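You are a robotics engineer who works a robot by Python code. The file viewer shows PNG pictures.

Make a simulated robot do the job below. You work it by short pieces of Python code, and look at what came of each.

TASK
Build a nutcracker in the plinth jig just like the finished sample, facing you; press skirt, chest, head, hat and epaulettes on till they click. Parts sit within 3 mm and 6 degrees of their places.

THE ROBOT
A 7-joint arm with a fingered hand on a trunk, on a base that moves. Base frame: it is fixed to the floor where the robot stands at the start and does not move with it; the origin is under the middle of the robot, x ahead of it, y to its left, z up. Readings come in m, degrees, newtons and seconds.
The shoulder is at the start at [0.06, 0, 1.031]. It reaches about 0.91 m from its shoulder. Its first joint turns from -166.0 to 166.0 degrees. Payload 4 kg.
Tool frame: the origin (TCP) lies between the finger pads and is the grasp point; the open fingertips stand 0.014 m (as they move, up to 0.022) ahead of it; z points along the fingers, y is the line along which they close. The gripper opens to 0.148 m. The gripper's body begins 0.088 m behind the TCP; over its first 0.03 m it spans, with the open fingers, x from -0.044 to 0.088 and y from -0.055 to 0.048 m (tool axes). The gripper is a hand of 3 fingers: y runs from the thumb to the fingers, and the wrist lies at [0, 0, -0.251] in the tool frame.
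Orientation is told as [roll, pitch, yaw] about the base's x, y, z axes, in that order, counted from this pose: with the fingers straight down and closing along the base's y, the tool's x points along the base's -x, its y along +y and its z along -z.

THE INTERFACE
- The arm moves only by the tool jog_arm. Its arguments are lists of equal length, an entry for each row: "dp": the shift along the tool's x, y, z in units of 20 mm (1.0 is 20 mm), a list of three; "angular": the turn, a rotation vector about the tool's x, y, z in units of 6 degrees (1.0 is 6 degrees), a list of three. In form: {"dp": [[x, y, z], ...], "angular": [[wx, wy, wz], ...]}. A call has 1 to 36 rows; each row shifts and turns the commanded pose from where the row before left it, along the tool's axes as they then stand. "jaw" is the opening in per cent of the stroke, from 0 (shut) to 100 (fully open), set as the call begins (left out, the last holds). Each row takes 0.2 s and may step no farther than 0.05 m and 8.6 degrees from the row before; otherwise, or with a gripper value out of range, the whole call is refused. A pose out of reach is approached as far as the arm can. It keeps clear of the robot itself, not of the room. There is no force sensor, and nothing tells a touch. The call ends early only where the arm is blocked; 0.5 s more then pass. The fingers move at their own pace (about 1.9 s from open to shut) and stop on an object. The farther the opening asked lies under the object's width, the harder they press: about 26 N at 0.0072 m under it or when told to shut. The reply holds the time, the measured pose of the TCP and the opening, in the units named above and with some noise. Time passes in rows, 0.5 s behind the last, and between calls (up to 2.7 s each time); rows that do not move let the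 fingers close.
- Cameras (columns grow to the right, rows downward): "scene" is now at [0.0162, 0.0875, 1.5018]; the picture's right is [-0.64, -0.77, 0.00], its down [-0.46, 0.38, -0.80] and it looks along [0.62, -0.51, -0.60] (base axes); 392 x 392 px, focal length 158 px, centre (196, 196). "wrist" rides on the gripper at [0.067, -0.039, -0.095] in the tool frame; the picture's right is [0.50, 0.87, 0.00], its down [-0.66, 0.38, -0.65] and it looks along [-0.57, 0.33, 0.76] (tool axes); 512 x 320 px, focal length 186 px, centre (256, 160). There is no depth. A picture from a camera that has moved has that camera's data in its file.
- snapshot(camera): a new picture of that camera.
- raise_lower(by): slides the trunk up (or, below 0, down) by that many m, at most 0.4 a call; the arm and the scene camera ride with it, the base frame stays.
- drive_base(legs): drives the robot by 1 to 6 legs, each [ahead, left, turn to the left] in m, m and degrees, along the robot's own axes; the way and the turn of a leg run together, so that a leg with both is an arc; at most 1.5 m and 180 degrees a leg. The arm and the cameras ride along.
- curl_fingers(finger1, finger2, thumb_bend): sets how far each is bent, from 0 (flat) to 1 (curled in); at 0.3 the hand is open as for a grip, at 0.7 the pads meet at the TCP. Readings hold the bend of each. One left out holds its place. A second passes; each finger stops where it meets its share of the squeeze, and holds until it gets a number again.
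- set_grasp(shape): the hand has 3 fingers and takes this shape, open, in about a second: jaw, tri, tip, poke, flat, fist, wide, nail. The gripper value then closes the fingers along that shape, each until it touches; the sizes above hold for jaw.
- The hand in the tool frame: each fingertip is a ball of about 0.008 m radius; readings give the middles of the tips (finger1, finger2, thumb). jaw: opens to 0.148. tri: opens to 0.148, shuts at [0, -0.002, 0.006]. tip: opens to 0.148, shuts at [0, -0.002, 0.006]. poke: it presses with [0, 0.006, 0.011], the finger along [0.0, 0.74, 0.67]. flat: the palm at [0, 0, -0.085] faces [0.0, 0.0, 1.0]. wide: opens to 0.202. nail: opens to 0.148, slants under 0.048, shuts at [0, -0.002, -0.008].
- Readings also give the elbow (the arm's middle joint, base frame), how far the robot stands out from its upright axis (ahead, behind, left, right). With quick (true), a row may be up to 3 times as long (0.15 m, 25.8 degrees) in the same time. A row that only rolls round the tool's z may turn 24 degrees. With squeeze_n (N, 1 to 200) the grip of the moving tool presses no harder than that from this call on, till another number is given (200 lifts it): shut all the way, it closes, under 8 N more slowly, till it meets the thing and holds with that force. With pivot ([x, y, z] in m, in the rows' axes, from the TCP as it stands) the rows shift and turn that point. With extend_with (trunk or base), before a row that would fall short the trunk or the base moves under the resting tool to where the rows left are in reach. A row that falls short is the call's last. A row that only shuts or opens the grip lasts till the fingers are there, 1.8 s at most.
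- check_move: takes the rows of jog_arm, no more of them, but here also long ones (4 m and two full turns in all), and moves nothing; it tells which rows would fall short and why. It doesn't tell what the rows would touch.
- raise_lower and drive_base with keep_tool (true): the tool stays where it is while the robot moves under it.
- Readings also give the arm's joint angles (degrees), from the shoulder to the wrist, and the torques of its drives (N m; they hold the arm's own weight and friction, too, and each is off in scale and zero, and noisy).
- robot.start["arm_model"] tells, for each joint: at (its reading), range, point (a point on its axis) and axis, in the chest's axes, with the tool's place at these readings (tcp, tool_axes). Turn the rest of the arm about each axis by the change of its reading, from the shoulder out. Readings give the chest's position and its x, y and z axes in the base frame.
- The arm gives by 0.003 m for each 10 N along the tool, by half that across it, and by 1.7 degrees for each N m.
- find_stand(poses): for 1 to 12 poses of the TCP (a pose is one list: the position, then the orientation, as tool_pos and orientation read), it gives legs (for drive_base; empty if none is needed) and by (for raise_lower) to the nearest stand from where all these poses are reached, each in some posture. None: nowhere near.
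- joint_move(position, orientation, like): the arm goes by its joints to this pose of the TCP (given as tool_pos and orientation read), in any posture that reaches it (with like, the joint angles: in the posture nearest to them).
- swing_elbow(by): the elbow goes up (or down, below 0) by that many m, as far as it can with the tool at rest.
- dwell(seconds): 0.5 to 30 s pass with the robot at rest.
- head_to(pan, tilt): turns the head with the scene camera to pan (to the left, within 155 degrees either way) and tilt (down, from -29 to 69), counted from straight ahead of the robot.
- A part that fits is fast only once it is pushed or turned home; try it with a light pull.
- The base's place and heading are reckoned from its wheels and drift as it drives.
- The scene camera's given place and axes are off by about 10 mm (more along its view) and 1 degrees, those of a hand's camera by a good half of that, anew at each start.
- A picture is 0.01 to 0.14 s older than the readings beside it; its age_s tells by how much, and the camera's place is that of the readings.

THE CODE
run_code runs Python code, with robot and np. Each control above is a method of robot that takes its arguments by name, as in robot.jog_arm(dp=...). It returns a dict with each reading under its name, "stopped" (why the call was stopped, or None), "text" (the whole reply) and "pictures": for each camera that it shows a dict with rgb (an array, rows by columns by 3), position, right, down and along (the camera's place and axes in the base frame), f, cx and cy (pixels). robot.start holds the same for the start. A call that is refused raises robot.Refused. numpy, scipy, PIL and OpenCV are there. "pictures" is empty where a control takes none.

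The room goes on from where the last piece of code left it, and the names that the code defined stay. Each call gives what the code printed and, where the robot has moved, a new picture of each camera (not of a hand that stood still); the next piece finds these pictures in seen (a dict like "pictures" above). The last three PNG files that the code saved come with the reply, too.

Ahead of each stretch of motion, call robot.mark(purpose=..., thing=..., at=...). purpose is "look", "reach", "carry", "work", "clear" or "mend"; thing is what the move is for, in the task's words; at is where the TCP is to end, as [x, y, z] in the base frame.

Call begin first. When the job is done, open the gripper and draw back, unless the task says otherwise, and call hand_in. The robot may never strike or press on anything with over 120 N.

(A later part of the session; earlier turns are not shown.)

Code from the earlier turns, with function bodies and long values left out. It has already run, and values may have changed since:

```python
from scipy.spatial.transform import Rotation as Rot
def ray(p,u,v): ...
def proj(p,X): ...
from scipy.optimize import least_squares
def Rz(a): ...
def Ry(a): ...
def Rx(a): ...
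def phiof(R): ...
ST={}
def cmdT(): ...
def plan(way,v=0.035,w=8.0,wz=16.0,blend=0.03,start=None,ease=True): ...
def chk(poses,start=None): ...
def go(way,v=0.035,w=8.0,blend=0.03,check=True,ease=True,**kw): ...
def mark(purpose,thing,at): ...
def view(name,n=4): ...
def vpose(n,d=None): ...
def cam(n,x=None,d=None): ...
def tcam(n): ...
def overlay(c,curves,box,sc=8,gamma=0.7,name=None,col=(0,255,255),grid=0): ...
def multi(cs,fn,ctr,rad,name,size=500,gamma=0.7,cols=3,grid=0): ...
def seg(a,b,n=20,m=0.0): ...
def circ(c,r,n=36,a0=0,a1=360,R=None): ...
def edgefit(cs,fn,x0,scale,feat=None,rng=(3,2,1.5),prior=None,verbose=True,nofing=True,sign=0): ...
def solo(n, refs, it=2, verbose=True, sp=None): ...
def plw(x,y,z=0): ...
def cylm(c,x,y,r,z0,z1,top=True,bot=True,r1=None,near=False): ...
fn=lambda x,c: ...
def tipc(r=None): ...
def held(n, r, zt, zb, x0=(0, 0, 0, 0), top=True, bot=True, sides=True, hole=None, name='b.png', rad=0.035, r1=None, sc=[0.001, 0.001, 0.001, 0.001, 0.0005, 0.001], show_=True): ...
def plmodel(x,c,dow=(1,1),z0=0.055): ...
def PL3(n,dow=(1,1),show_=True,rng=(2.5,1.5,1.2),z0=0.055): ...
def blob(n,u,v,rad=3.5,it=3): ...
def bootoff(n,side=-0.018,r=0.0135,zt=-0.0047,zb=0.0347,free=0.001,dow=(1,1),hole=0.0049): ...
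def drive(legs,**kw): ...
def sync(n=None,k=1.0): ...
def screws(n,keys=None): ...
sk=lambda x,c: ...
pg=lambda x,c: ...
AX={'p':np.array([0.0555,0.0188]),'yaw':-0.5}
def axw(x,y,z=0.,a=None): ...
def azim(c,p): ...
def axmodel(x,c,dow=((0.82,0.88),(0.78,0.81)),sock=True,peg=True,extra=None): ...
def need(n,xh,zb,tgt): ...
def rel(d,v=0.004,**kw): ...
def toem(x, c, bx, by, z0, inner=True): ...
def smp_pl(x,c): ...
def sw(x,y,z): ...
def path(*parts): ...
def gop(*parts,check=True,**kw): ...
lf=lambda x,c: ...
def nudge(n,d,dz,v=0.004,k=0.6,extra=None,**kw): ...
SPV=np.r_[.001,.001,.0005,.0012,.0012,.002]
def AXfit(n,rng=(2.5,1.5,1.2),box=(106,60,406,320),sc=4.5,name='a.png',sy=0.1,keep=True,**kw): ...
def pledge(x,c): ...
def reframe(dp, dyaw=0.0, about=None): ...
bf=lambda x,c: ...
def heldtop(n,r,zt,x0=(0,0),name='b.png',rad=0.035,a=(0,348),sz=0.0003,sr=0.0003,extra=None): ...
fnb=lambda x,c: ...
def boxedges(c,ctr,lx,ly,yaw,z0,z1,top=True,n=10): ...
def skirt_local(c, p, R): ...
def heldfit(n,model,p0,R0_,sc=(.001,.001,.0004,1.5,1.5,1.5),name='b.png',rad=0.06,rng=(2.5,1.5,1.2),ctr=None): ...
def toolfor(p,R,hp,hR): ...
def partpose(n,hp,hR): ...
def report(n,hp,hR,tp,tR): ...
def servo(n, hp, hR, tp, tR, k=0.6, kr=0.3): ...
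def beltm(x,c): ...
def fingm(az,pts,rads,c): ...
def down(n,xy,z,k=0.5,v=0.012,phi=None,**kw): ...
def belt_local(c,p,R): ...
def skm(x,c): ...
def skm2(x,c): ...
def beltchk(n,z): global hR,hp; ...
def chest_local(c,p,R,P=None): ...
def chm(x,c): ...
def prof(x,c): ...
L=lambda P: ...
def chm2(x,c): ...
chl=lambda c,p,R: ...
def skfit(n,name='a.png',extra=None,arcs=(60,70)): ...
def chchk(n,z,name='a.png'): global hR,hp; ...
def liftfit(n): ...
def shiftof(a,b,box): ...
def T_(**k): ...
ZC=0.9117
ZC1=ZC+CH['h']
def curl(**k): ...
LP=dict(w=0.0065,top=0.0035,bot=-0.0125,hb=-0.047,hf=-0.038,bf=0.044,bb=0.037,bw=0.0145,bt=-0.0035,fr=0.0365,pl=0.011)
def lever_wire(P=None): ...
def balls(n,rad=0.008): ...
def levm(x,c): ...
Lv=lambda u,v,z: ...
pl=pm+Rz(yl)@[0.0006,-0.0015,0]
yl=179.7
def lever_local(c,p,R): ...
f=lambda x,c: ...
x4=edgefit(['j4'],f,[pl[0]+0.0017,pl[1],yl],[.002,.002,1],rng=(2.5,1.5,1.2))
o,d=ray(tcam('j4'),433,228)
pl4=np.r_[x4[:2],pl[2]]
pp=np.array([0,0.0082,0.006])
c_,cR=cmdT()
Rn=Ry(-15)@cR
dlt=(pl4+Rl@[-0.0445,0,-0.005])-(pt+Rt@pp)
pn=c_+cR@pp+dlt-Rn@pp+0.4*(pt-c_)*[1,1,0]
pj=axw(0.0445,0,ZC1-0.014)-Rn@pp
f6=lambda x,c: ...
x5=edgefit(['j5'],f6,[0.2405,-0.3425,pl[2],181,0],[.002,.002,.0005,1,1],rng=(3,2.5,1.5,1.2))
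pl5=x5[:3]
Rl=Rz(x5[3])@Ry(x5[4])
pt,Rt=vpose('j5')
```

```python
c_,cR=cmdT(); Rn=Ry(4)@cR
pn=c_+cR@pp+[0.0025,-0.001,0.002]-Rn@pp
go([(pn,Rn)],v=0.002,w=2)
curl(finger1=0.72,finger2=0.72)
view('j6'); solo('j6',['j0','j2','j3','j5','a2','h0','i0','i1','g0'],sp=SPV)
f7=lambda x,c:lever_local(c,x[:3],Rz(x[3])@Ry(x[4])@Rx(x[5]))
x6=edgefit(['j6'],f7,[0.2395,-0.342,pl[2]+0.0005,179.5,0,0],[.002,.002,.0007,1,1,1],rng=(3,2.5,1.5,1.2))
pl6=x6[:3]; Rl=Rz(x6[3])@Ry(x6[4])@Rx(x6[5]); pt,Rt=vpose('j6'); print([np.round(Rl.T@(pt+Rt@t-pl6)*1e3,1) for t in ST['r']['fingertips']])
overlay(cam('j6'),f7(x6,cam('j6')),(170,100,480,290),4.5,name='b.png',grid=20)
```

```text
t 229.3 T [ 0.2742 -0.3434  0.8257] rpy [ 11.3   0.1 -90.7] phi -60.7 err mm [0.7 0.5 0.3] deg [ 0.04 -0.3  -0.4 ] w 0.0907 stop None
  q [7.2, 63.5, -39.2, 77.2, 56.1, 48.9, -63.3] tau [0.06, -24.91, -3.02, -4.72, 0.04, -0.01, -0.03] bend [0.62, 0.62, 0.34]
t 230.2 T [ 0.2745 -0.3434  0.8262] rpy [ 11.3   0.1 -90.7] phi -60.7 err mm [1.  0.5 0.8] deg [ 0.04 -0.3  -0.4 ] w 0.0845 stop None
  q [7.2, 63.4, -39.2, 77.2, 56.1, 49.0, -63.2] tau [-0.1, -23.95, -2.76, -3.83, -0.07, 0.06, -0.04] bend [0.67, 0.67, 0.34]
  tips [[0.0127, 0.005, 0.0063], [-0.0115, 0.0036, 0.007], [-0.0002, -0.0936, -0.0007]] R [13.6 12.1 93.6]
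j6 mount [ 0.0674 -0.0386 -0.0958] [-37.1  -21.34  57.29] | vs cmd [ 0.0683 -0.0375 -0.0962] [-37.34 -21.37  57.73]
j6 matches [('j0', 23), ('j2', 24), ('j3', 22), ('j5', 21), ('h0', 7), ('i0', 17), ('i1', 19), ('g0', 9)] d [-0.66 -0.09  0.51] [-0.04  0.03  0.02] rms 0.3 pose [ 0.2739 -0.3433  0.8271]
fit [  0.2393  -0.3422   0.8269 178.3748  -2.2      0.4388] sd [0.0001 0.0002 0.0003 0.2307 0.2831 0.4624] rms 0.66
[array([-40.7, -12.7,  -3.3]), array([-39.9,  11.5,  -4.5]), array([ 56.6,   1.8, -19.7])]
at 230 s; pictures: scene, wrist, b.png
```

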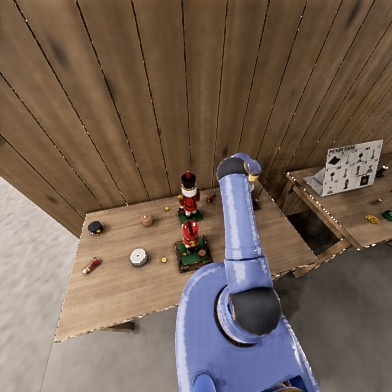

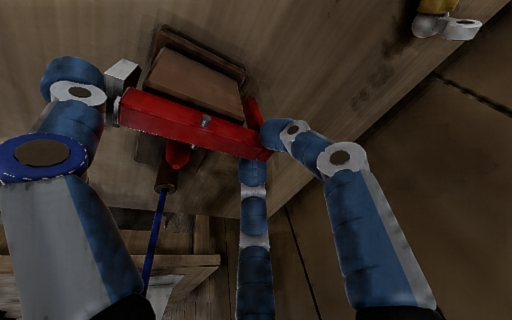

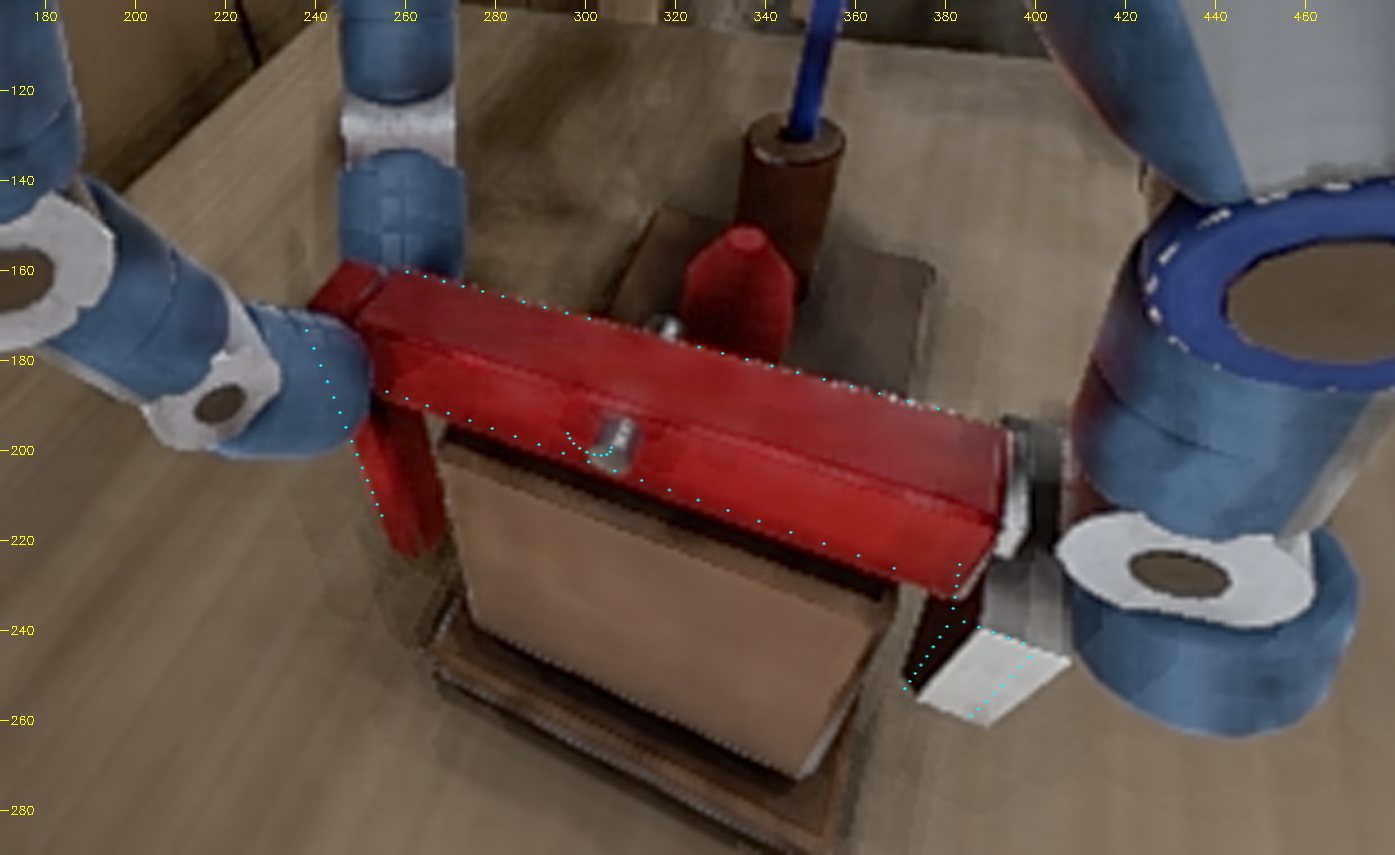

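```python
x6=edgefit(['j6'],f7,[0.2360,-0.3415,pl[2]+0.0005,179.5,0,0],[.002,.002,.0007,1,1,1],rng=(3,2.5,1.5,1.2))
pl6=x6[:3]; Rl=Rz(x6[3])@Ry(x6[4])@Rx(x6[5]); pt,Rt=vpose('j6'); print([np.round(Rl.T@(pt+Rt@t-pl6)*1e3,1) for t in ST['r']['fingertips']])
overlay(cam('j6'),f7(x6,cam('j6')),(170,100,480,290),4.5,name='b.png',grid=20)
hp=Rt.T@(pl6-pt); hR=Rt.T@Rl
```

```text
fit [  0.2375  -0.341    0.828  179.4457  -1.8593   0.8676] sd [0.0001 0.0002 0.0003 0.1374 0.1968 0.3488] rms 0.83
[array([-42.8, -10.8,  -4.5]), array([-41.6,  13.4,  -5.9]), array([ 54.8,   1.7, -20.3])]
at 230 s; pictures: b.png
```

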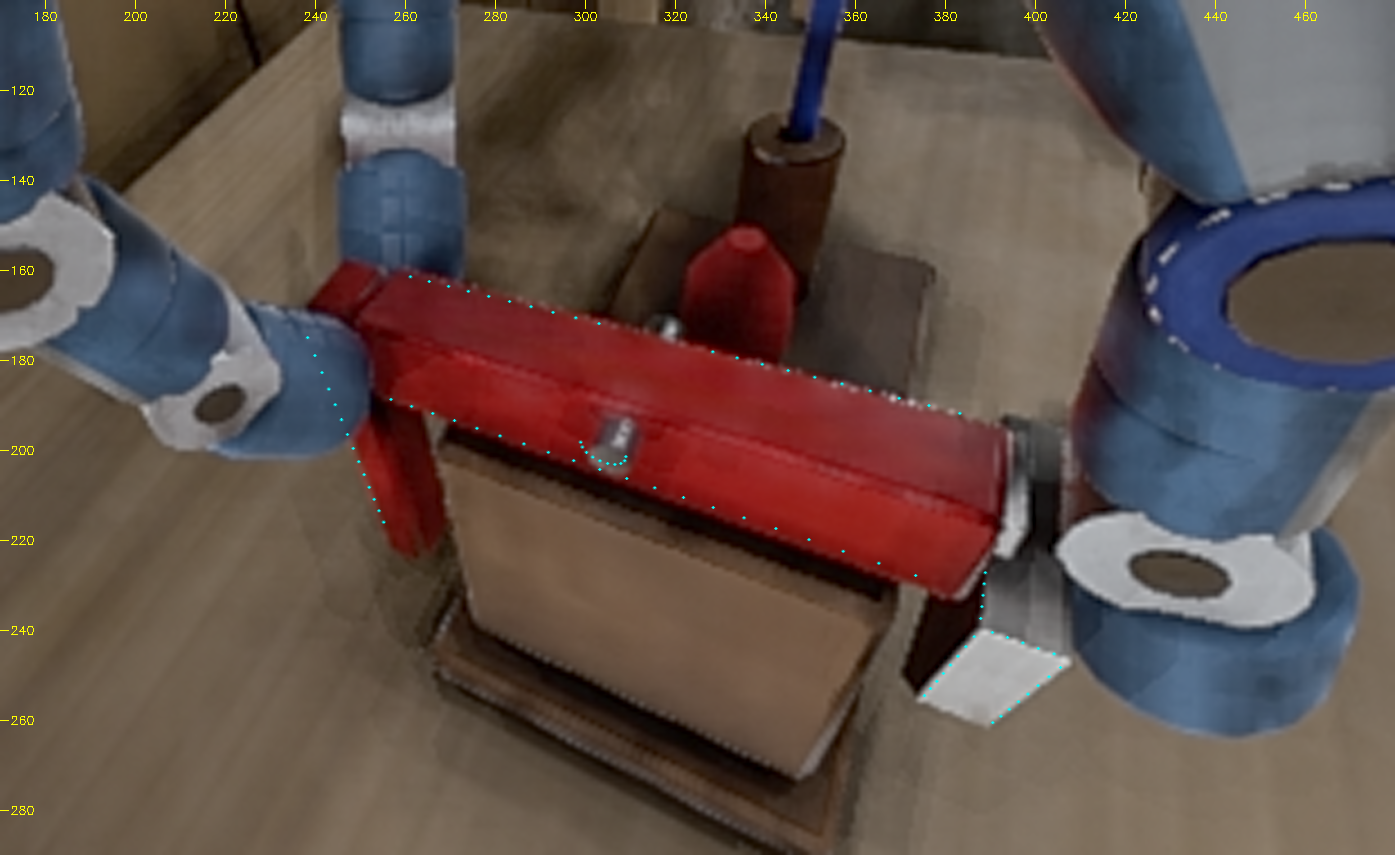

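```python
multi(['j0','j2','j3','j5'],None,pl+[0,0,-0.008],0.058,'a.png',size=900,grid=10,gamma=0.55,cols=2)
multi(['j0','j2','j3'],None,pl+[0,0,0],0.016,'b.png',size=560,grid=5,gamma=0.55,cols=3)
```

```text
at 230 s; pictures: a.png, b.png
```

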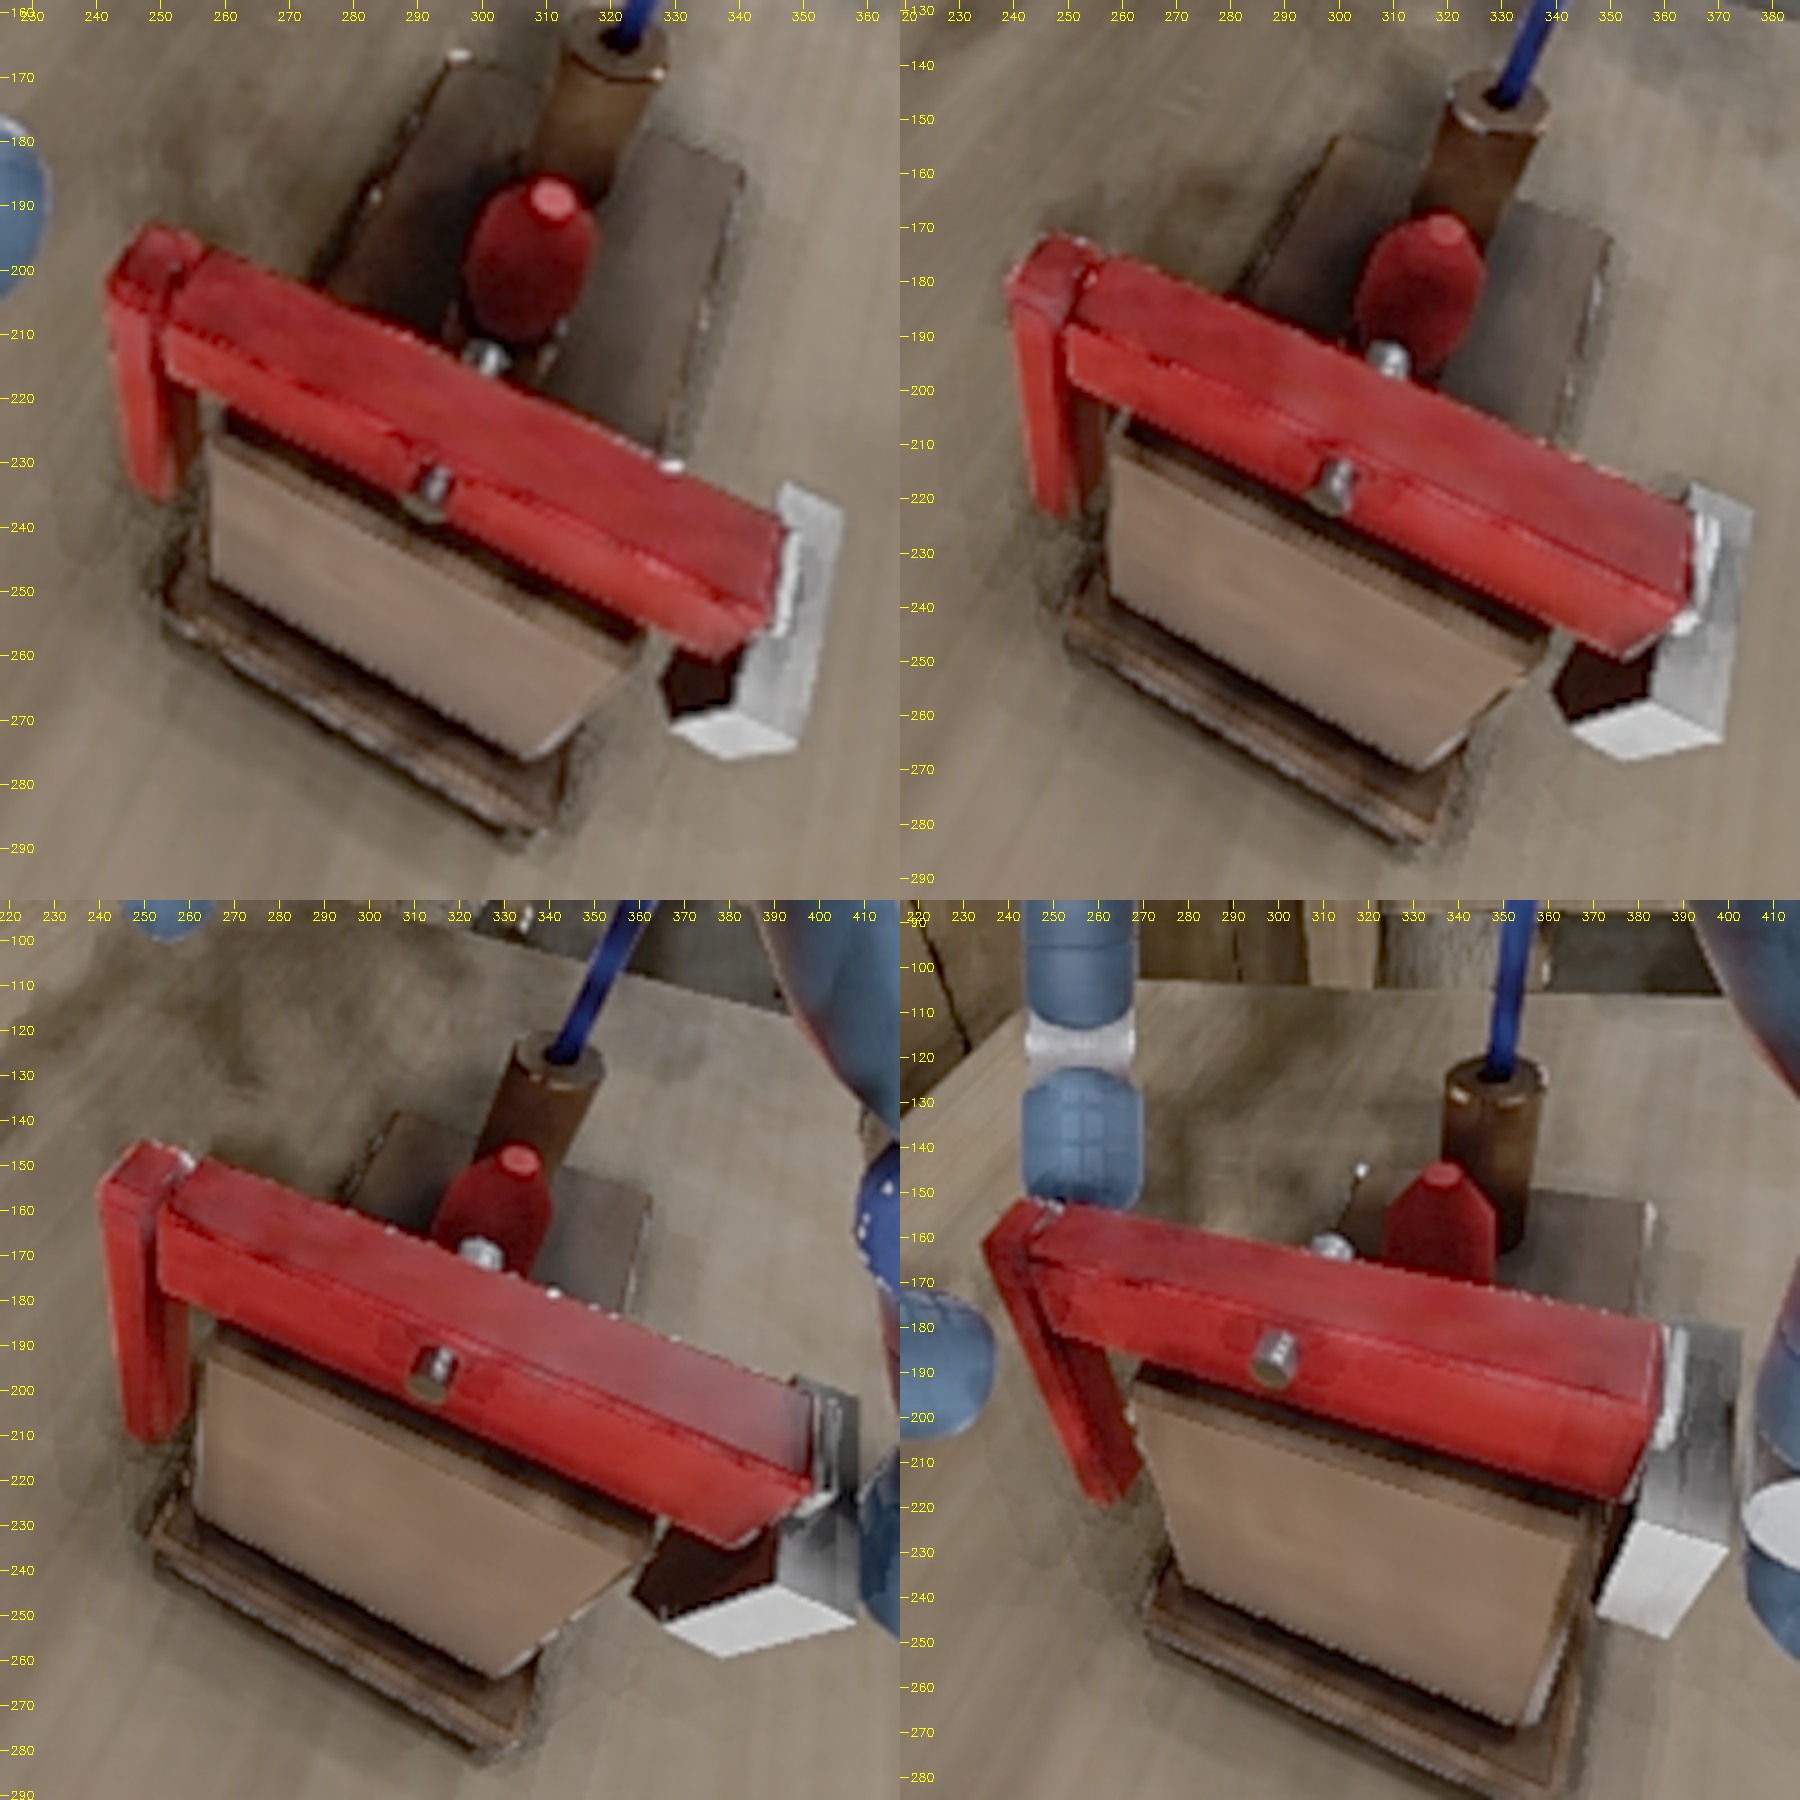

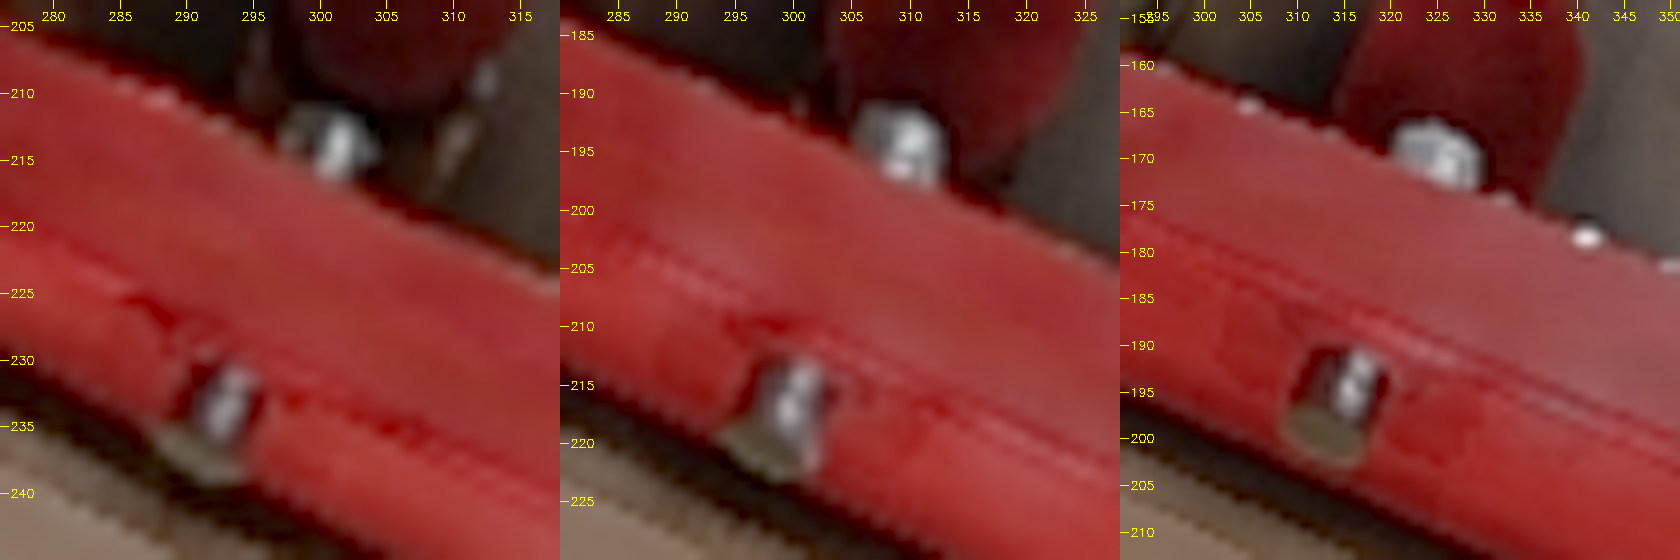

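```python
obs={'pinN':dict(j0=(291,237),j2=(297.5,220.7),j3=(312.8,199.8),i0=(340.7,83.4),b0=(463.2,34)),
'pinFt':dict(j0=(300.8,210.8),j2=(309,191),j3=(325,166)),
'bNF':dict(j0=(349,273.7),j2=(370.7,264.7),j3=(408.3,251.7),h0=(154.5,47.8)),'bNB':dict(j0=(339,268),j2=(357.5,257.3),j3=(390.3,243.3)),
'lNF':dict(j0=(338,276.2),j2=(354,268.5),j3=(378.3,259.2)),'lNB':dict(j0=(329.2,271),j2=(342.7,261.8),j3=(364.8,252)),
'bFF':dict(j0=(356.2,237.8),j2=(376.3,222.5),j3=(409,202),h0=(181,44),i0=(374,101.3)),'bFB':dict(j0=(347.3,232.8),j2=(365,217),j3=(394,196.5)),
'barNB':dict(j0=(335.5,261),j2=(353,249.7),j3=(381.5,235.2)),'hbot':dict(j0=(250,236),j2=(248.5,223.5),j3=(251.5,212))}
def LPTS(s):
    pl_,bf,bb,bw,bt,lw,lz,fx,fw,fz,hx,hz=s
    return dict(pinN=[0,-pl_,0],pinFt=[0,pl_,0.0026],bNF=[bf,-bw,bt],bNB=[bb,-bw,bt],lNF=[bf,-lw,lz],lNB=[bb,-lw,lz],bFF=[bf,bw,bt],bFB=[bb,bw,bt],barNB=[fx,-fw,fz],hbot=[hx,-0.0058,hz])
def res(z):
    p=z[:3];R=Rz(z[3]);P=LPTS(z[4:]); r=[]
    for k,o in obs.items():
        for n,uv in o.items(): r+=list((proj(cam(n),R@P[k]+p)-uv)*(1 if n[0]=='j' else 0.6))
    return np.r_[r,(z[12]-0.0063)/0.0003]
o=least_squares(res,[*pl,180,0.0105,0.0445,0.0378,0.014,-0.004,0.0105,-0.03,0.036,0.0063,-0.012,-0.042,-0.064],x_scale=[.001]*3+[1]+[.001]*12); zl=o.x
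print(zl[:4],np.round(zl[4:]*1e3,1),np.sqrt((o.fun**2).mean()),np.round(np.sqrt(np.diag(np.linalg.inv(o.jac.T@o.jac)))[:4]*0.3,5))
pL,RL=zl[:3],Rz(zl[3])
def barm(x,c):
    w,top,bot,ch,hb=x
    q=[seg([-0.034,(w-ch),top],[-0.006,(w-ch),top],10),seg([0.008,(w-ch),top],[0.033,(w-ch),top],10),seg([-0.034,-w,bot],[0.033,-w,bot],20),seg([hb,-(w-ch),-0.004],[hb,-(w-ch),-0.058],14)]
    return [a@RL.T+pL for a in q]
xx=edgefit(['j0','j2','j3'],barm,[0.0065,0.0035,-0.011,0.0008,-0.048],[.0004,.002,.002,.0003,.002],rng=(2.5,1.5,1.2))
multi(['j0','j2','j3'],lambda c:barm(xx,c)+[RL@v+pL for v in LPTS(zl[4:]).values()],pl+[0,0,-0.008],0.058,'a.png',size=900,gamma=0.55,cols=2)
```

```text
[  0.2347  -0.3429   0.8252 179.9532] [ 11.4  45.3  38.1  13.9  -3.3   9.9 -31.   37.7   6.3 -12.7 -41.4 -66.5] 0.5590196463893523 [0.0001 0.0001 0.0002 0.1482]
fit [ 0.0067  0.0034 -0.0119  0.0002 -0.0463] sd [0.0002 0.0003 0.0003 0.0002 0.0002] rms 0.71
at 230 s; pictures: a.png
```

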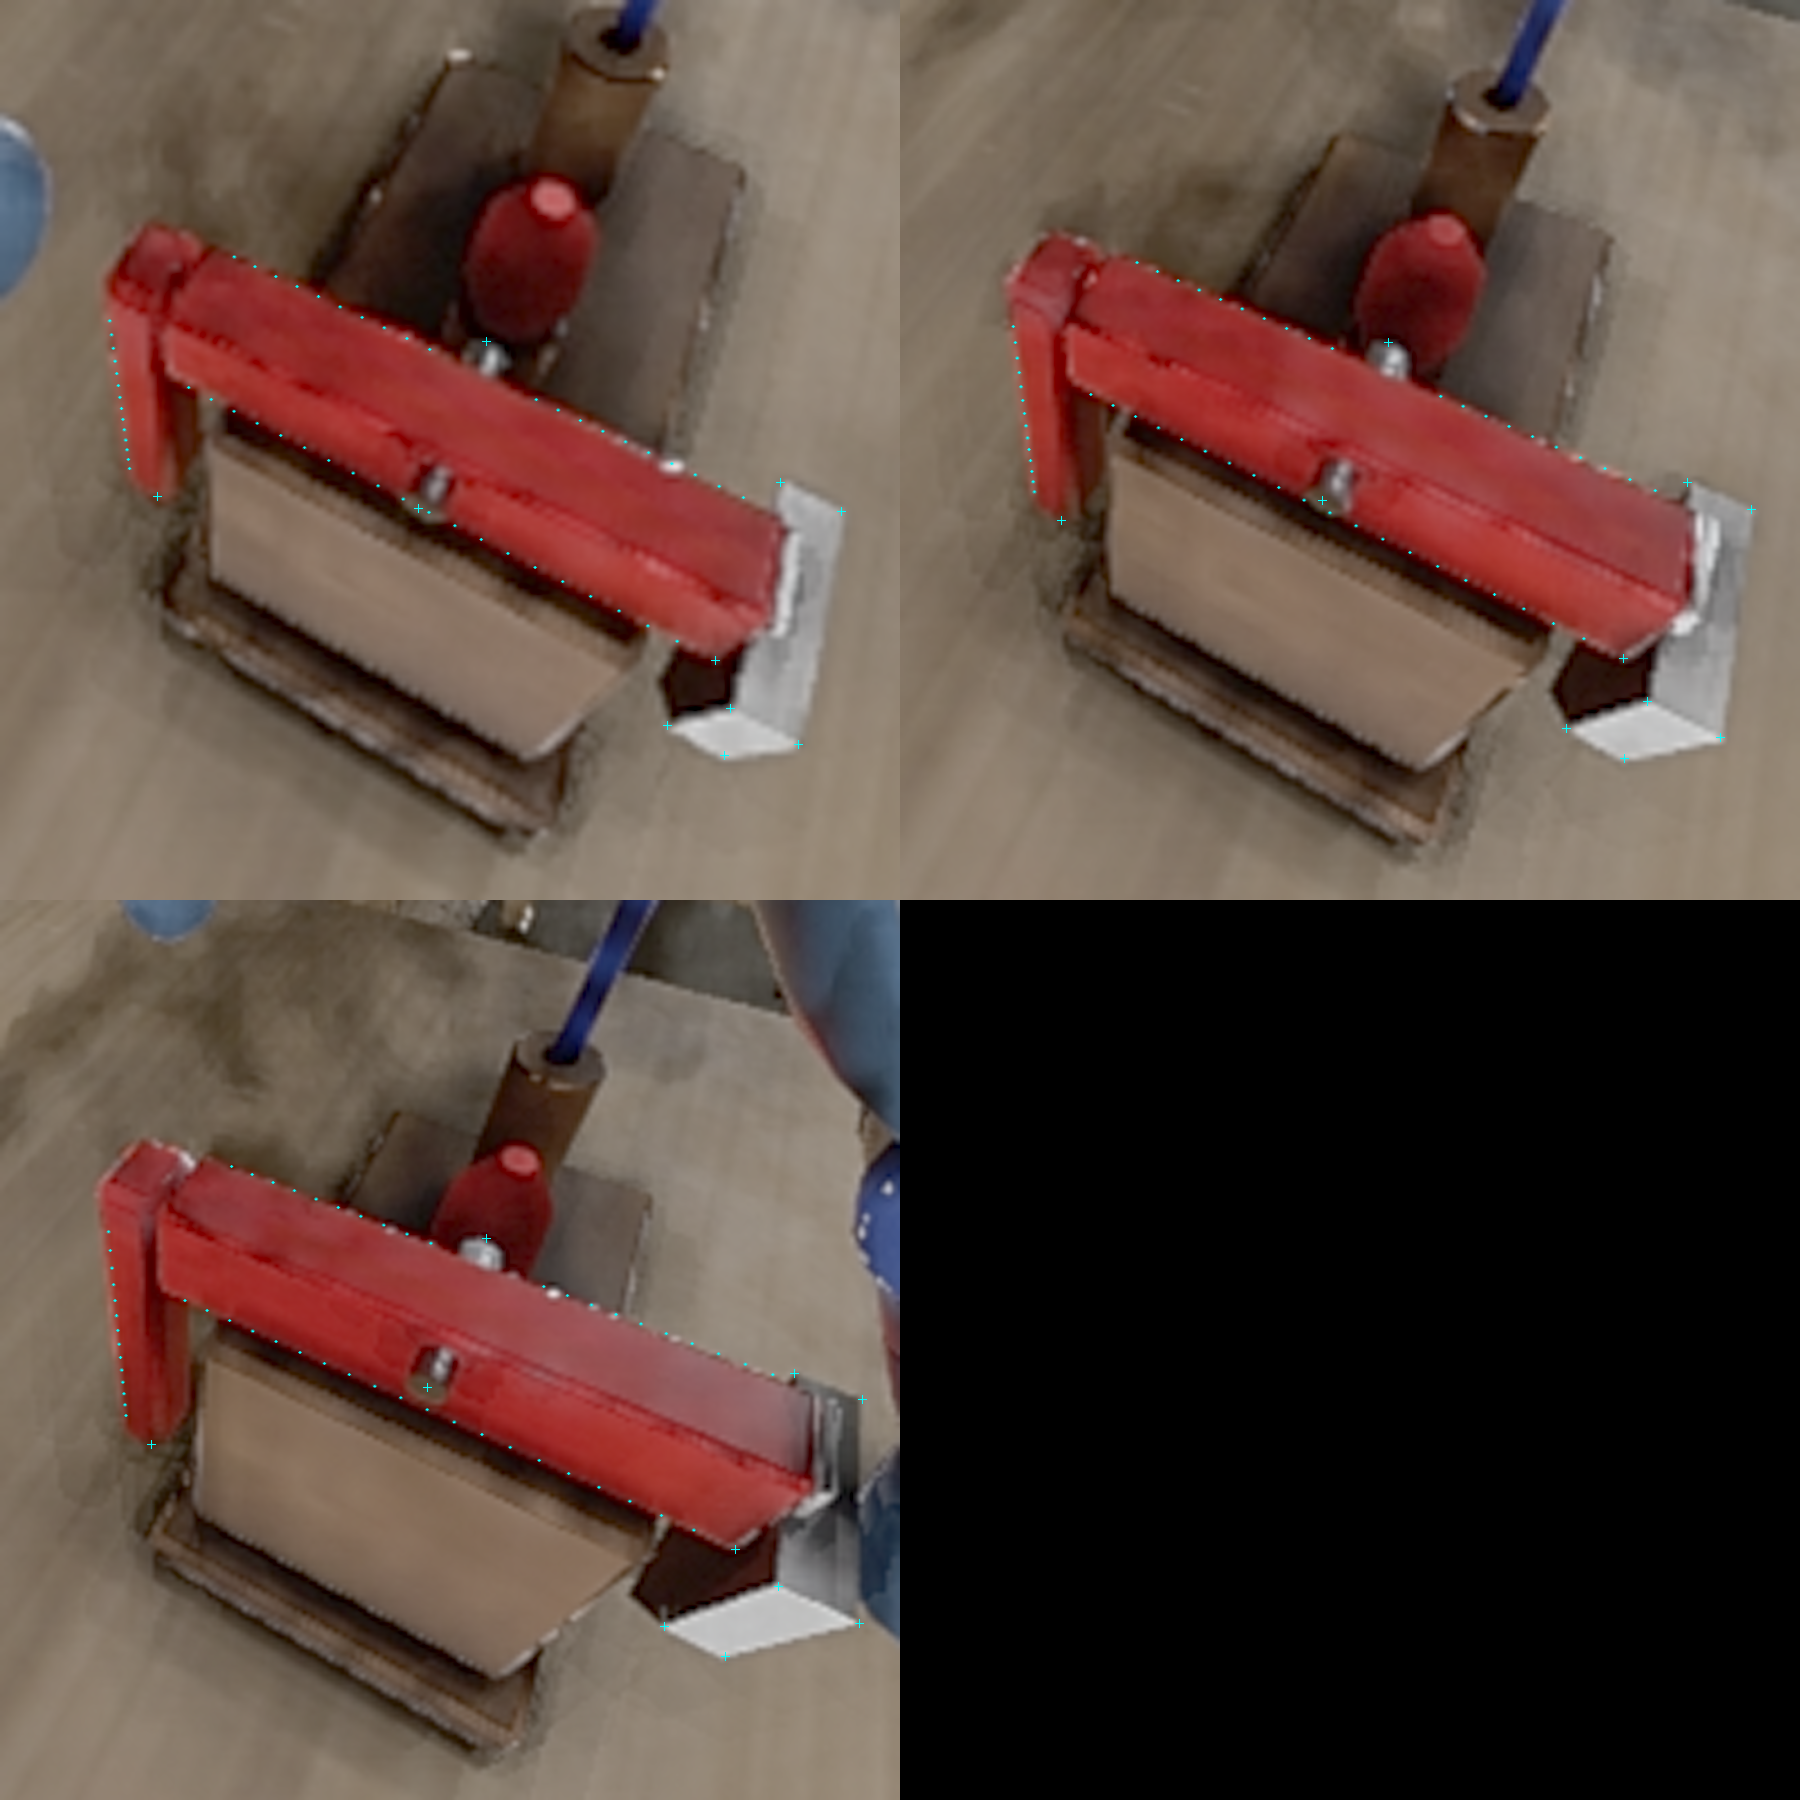

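```python
def lever_local(c,p,R):
    k=-1
    out=[seg([-0.034,0.0065,0.0034],[-0.006,0.0065,0.0034],10),seg([0.008,0.0065,0.0034],[0.033,0.0065,0.0034],10),
         seg([-0.030,-0.0067,-0.0119],[-0.005,-0.0067,-0.0119],8),seg([0.005,-0.0067,-0.0119],[0.033,-0.0067,-0.0119],10),
         seg([-0.0467,-0.0065,-0.030],[-0.0467,-0.0065,-0.060],10),
         seg([0.0385,-0.0139,-0.0033],[0.0441,-0.0139,-0.0033],5),seg([0.0385,-0.0099,-0.031],[0.0441,-0.0099,-0.031],5),
         seg([0.0449,-0.0137,-0.005],[0.0449,-0.0101,-0.029],8),seg([0.0377,-0.0137,-0.005],[0.0377,-0.0101,-0.029],8),
         seg([0.0377,-0.009,-0.0033],[0.0377,-0.013,-0.0033],4),circ([0,-0.0111,0],0.0028,12,160,380,R=Rx(90)),seg([-0.0028,-0.0105,0],[-0.0028,-0.007,0],3),seg([0.0028,-0.0105,0],[0.0028,-0.007,0],3)]
    return [q@R.T+p for q in out]
x6=edgefit(['j6'],f7,[0.2360,-0.3415,0.826,180,0,0],[.002,.002,.001,1,1,1],rng=(3,2.5,1.5,1.2))
pt,Rt=vpose('j6'); hp=Rt.T@(x6[:3]-pt); hR=Rt.T@Rz(x6[3])@Ry(x6[4])@Rx(x6[5])
mark('carry','jaw lever',axw(0.035,0,ZC1-0.009))
rel([0,0,0.03],v=0.01)
view('j7'); solo('j7',['j0','j2','j3','j5','a2','h0','i0','i1','g0'],sp=SPV)
hp0,hR0=hp.copy(),hR.copy()
hp,hR=heldfit('j7',lever_local,hp,hR,sc=(.001,.001,.001,1.5,1.5,1.5),name=None,rng=(3,2.5,1.5,1.2))
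p_,R_=partpose('j7',hp,hR); print(p_,Rot.from_matrix(R_).as_euler('ZYX',degrees=True),[np.round(hR.T@(np.array(t)-hp)*1e3,1) for t in ST['r']['fingertips']])
overlay(tcam('j7'),lever_local(tcam('j7'),hp,hR),(170,100,480,290),4.5,name='b.png',grid=20)
```

```text
fit [  0.2367  -0.3424   0.8252 179.2924  -0.8007  -0.2831] sd [0.0001 0.0001 0.0002 0.0943 0.1457 0.2111] rms 0.59
t 231.5 T [ 0.2757 -0.3416  0.8553] rpy [ 11.3   0.1 -90.7] phi -60.7 err mm [ 2.3  2.3 -0.1] deg [ 0.04 -0.3  -0.4 ] w 0.0845 stop None
  q [6.4, 60.7, -40.4, 77.3, 54.0, 51.3, -61.5] tau [-0.17, -25.0, -3.08, -5.06, 0.06, 0.0, -0.01] bend [0.67, 0.67, 0.34]
j7 mount [ 0.069  -0.0378 -0.0943] [-37.04 -21.34  57.11] | vs cmd [ 0.0716 -0.0357 -0.0936] [-37.27 -21.37  57.55]
j7 matches [('j0', 17), ('j2', 21), ('j3', 20), ('j5', 18), ('h0', 9), ('i0', 13), ('i1', 17), ('g0', 10)] d [-0.58 -1.57  0.27] [-0.03  0.   -0.03] rms 0.29 pose [ 0.2757 -0.3423  0.8553]
fit [ 0.0007 -0.0368 -0.0057  0.1818 -0.1923 -0.0195] sd [0.0001 0.0001 0.0002 0.1508 0.1919 0.1129] rms 0.66
[ 0.2385 -0.3411  0.8537] [179.3003  -1.0096  -0.0767] [array([-43.4, -12. ,  -2.8]), array([-42.2,  12.2,  -3.8]), array([ 54.4,   1. , -17. ])]
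at 232 s; pictures: scene, wrist, b.png
```

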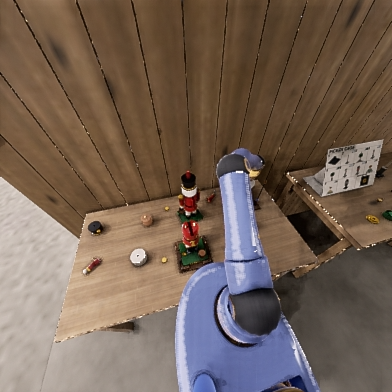

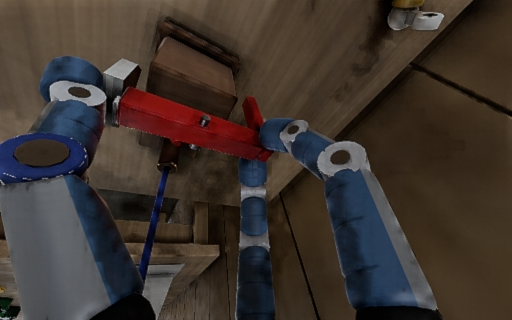

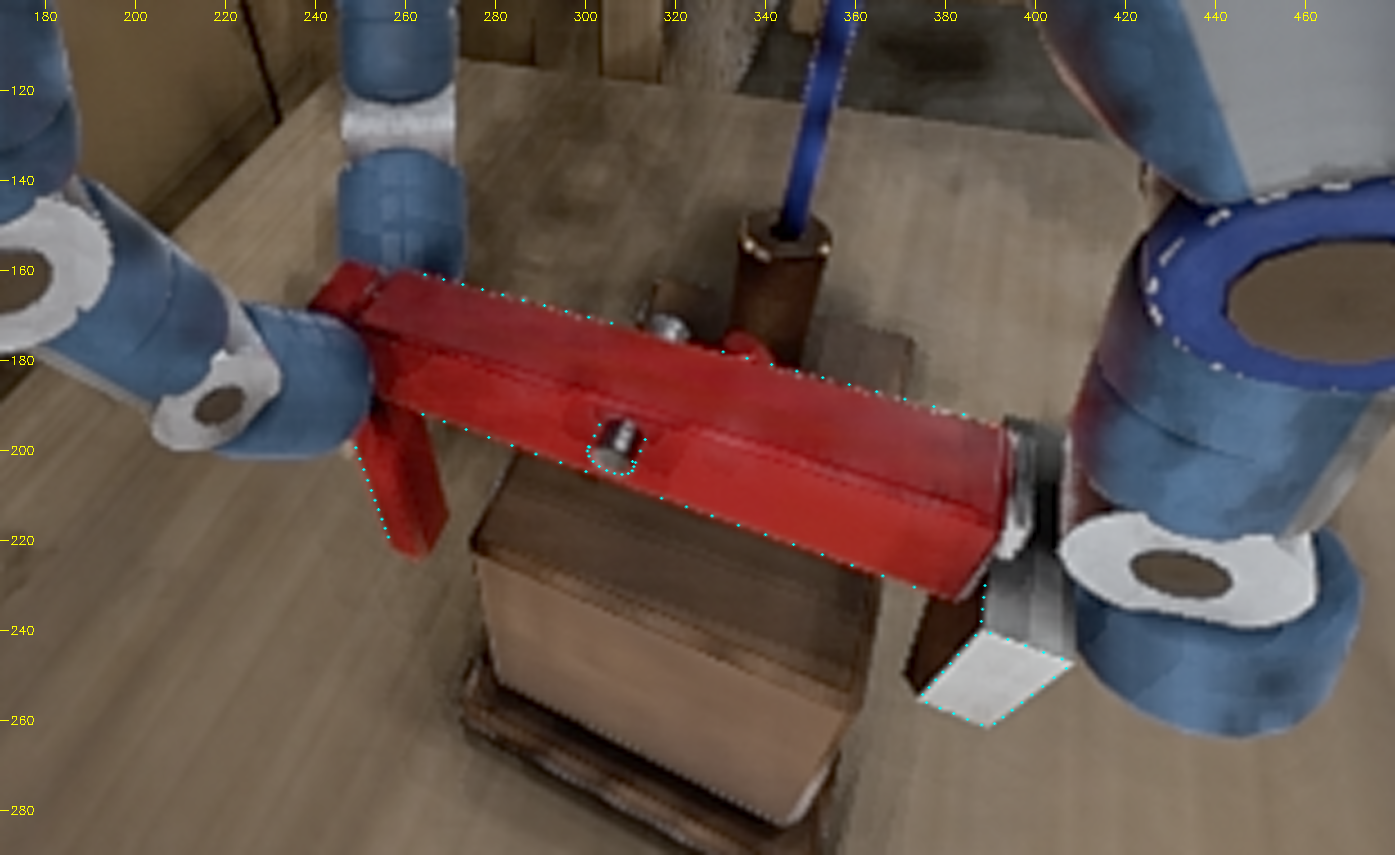

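```python
tR=Rz(180+AX['yaw']); pd,Rd=toolfor(axw(0,0,1.052),tR,hp,hR); print(pd,phiof(Rd))
p0=cmdT()[0]
gop(([(p0+[0,0,0.05],None),([0.20,-0.27,0.98],None),([0.11,-0.16,1.05],Rd),(pd+[0,-0.03,0.006],Rd),(pd+[0,-0.002,0],Rd)],dict(v=0.03,blend=0.03)))
REFJ2=['a1','a6','d2','c2','e3','g0','h3','i2','b3','b5']
view('j8'); solo('j8',REFJ2,sp=SPV)
hp,hR=heldfit('j8',lever_local,hp,hR,sc=(.001,.001,.001,1,1,1),name=None)
def chfit(n,x0=None,rng=(2.5,1.5,1.2),mask=None):
    x0=[*AX['p'],AX['yaw']] if x0 is None else x0
    f=lambda x,c:[q for i,q in enumerate(chest_local(c,np.r_[x[:2],ZC],Rz(180+x[2]))) if i!=2 and (mask is None or i in mask)]
    x=edgefit([n],f,x0,[.002,.002,1],rng=rng); return x,f(x,cam(n))
overlay(cam('j8'),chest_local(cam('j8'),axw(0,0,ZC),tR)+lever_local(cam('j8'),*partpose('j8',hp,hR)),(150,100,480,320),4.5,name='b.png',grid=20)
report('j8',hp,hR,axw(0,0,ZC1),tR)
```

```text
[0.094  0.0176 1.0543] -59.635943950886954
t 235.9 T [0.0951 0.0172 1.0521] rpy [ 12.4  -0.1 -89.9] phi -59.9 err mm [ 1.2  1.6 -2.2] deg [-0.01 -0.1  -0.25] w 0.084 stop None
  q [-69.5, -3.3, -53.0, 126.3, -8.8, 44.1, 21.9] tau [0.12, -5.73, 0.0, -6.06, -0.03, -0.33, -0.04] bend [0.67, 0.67, 0.34]
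j8 mount [ 0.0687 -0.0376 -0.0946] [-37.07 -21.34  57.38] | vs cmd [ 0.0706 -0.0368 -0.0921] [-37.16 -21.43  57.62]
j8 matches [('a1', 34), ('c2', 15), ('e3', 15), ('g0', 6), ('h3', 18), ('i2', 28), ('b3', 16), ('b5', 14)] d [-0.29 -0.69  0.43] [-0.04 -0.05 -0.01] rms 0.3 pose [0.0955 0.0174 1.0524]
fit [ 0.0008 -0.0368 -0.0058 -0.721   0.2859 -0.3394] sd [0.0001 0.0001 0.0002 0.1398 0.1844 0.1074] rms 0.71
part at [0.0583 0.0181 1.0502] need mm [ -1.5   0.  -72.2] deg [-0.13  0.92 -0.1 ] tips (array([ 0.0014, -0.0442]), np.float64(0.049466190444440276))
at 236 s; pictures: scene, wrist, b.png
```

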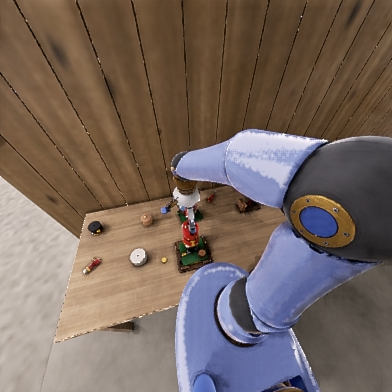

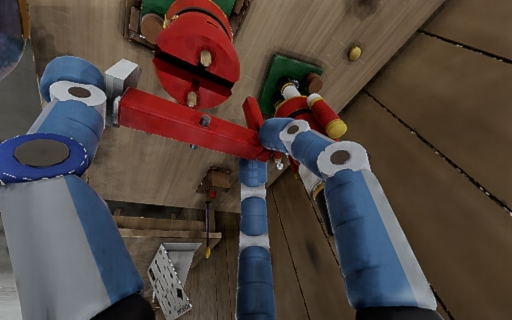

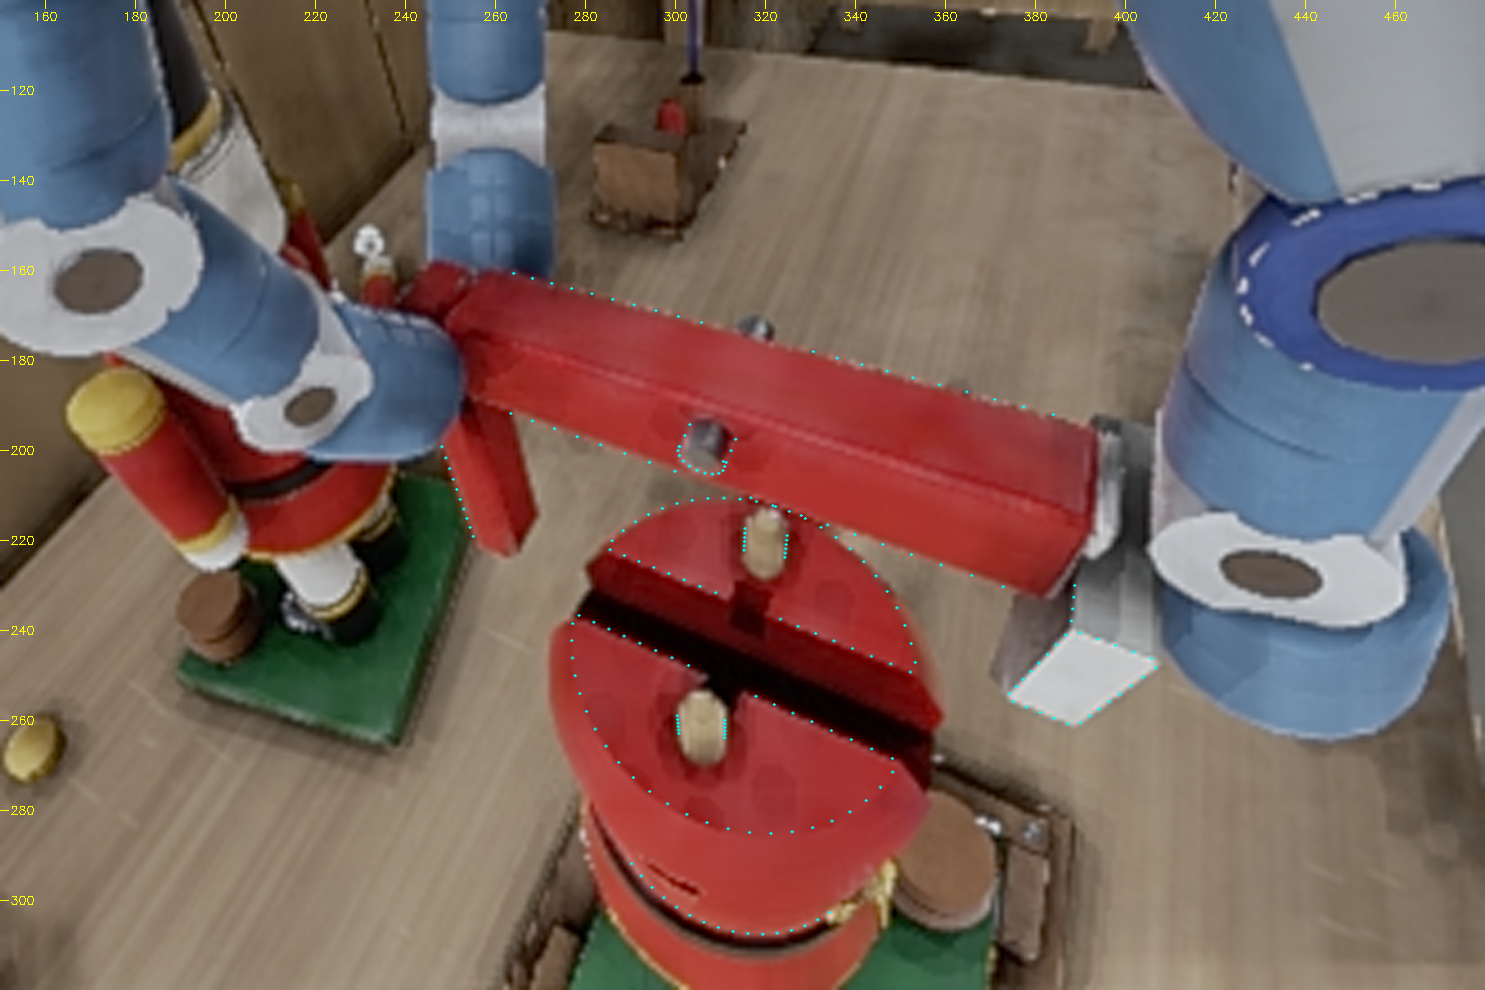

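```python
x,_=chfit('j8'); 
AX['p']=(AX['p']+x[:2])/2; AX['yaw']=(AX['yaw']+x[2])/2; tR=Rz(180+AX['yaw'])
p,R=servo('j8',hp,hR,axw(0,0,ZC1),tR,k=0.4); print(p-cmdT()[0])
z0=cmdT()[0][2]
go([(np.r_[p[:2],z0-0.008],R),(p+[0,0,0.0175],R)],v=0.008,blend=0.002)
def levchk(n,z,mask=None):
    global hp,hR
    view(n); solo(n,REFJ2+['j8'],sp=SPV)
    hp,hR=heldfit(n,lever_local,hp,hR,sc=(.001,.001,.001,.7,.7,.7),name=None)
    x,cu=chfit(n,mask=mask)
    overlay(cam(n),cu+lever_local(cam(n),*partpose(n,hp,hR)),(200,110,440,290),6,name='b.png',grid=20)
    report(n,hp,hR,np.r_[x[:2],z],Rz(180+x[2])); return x
x=levchk('j9',ZC1,mask=[1,7,8,9,10])
```

```text
fit [0.0566 0.0185 0.703 ] sd [0.0001 0.0001 0.1534] rms 0.39
[-0.001   0.001  -0.0735]
t 237.9 T [0.0932 0.0192 0.9979] rpy [ 11.8  -0.5 -89.9] phi -59.9 err mm [ 0.2  2.6 -0.4] deg [-0.25 -0.36 -0.27] w 0.084 stop None
  q [-66.0, 5.8, -52.8, 131.3, 2.7, 33.8, 11.6] tau [-0.21, -7.99, -0.48, -5.42, -0.15, -0.27, -0.01] bend [0.67, 0.67, 0.34]
j9 mount [ 0.0677 -0.0395 -0.0942] [-36.96 -21.24  57.4 ] | vs cmd [ 0.071  -0.0397 -0.0931] [-37.41 -21.41  57.6 ]
j9 matches [('a1', 41), ('a6', 3), ('d2', 5), ('c2', 25), ('e3', 25), ('g0', 10), ('h3', 23), ('i2', 51), ('b3', 31), ('b5', 31), ('j8', 97)] d [-0.34 -1.08  0.35] [ 0.06 -0.07 -0.04] rms 0.19 pose [0.0926 0.0185 0.9977]
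fit [ 0.0007 -0.0368 -0.0056  0.1344 -0.4081  0.2222] sd [0.0001 0.0001 0.0002 0.1473 0.1991 0.1114] rms 0.65
fit [0.0566 0.0187 0.912 ] sd [0.0001 0.0001 0.2361] rms 0.22
part at [0.0555 0.0191 0.9956] need mm [  1.1  -0.4 -17.6] deg [0.46 0.18 0.83] tips (array([ 0.0014, -0.0442]), np.float64(0.049466190444440276))
at 238 s; pictures: scene, wrist, b.png
```

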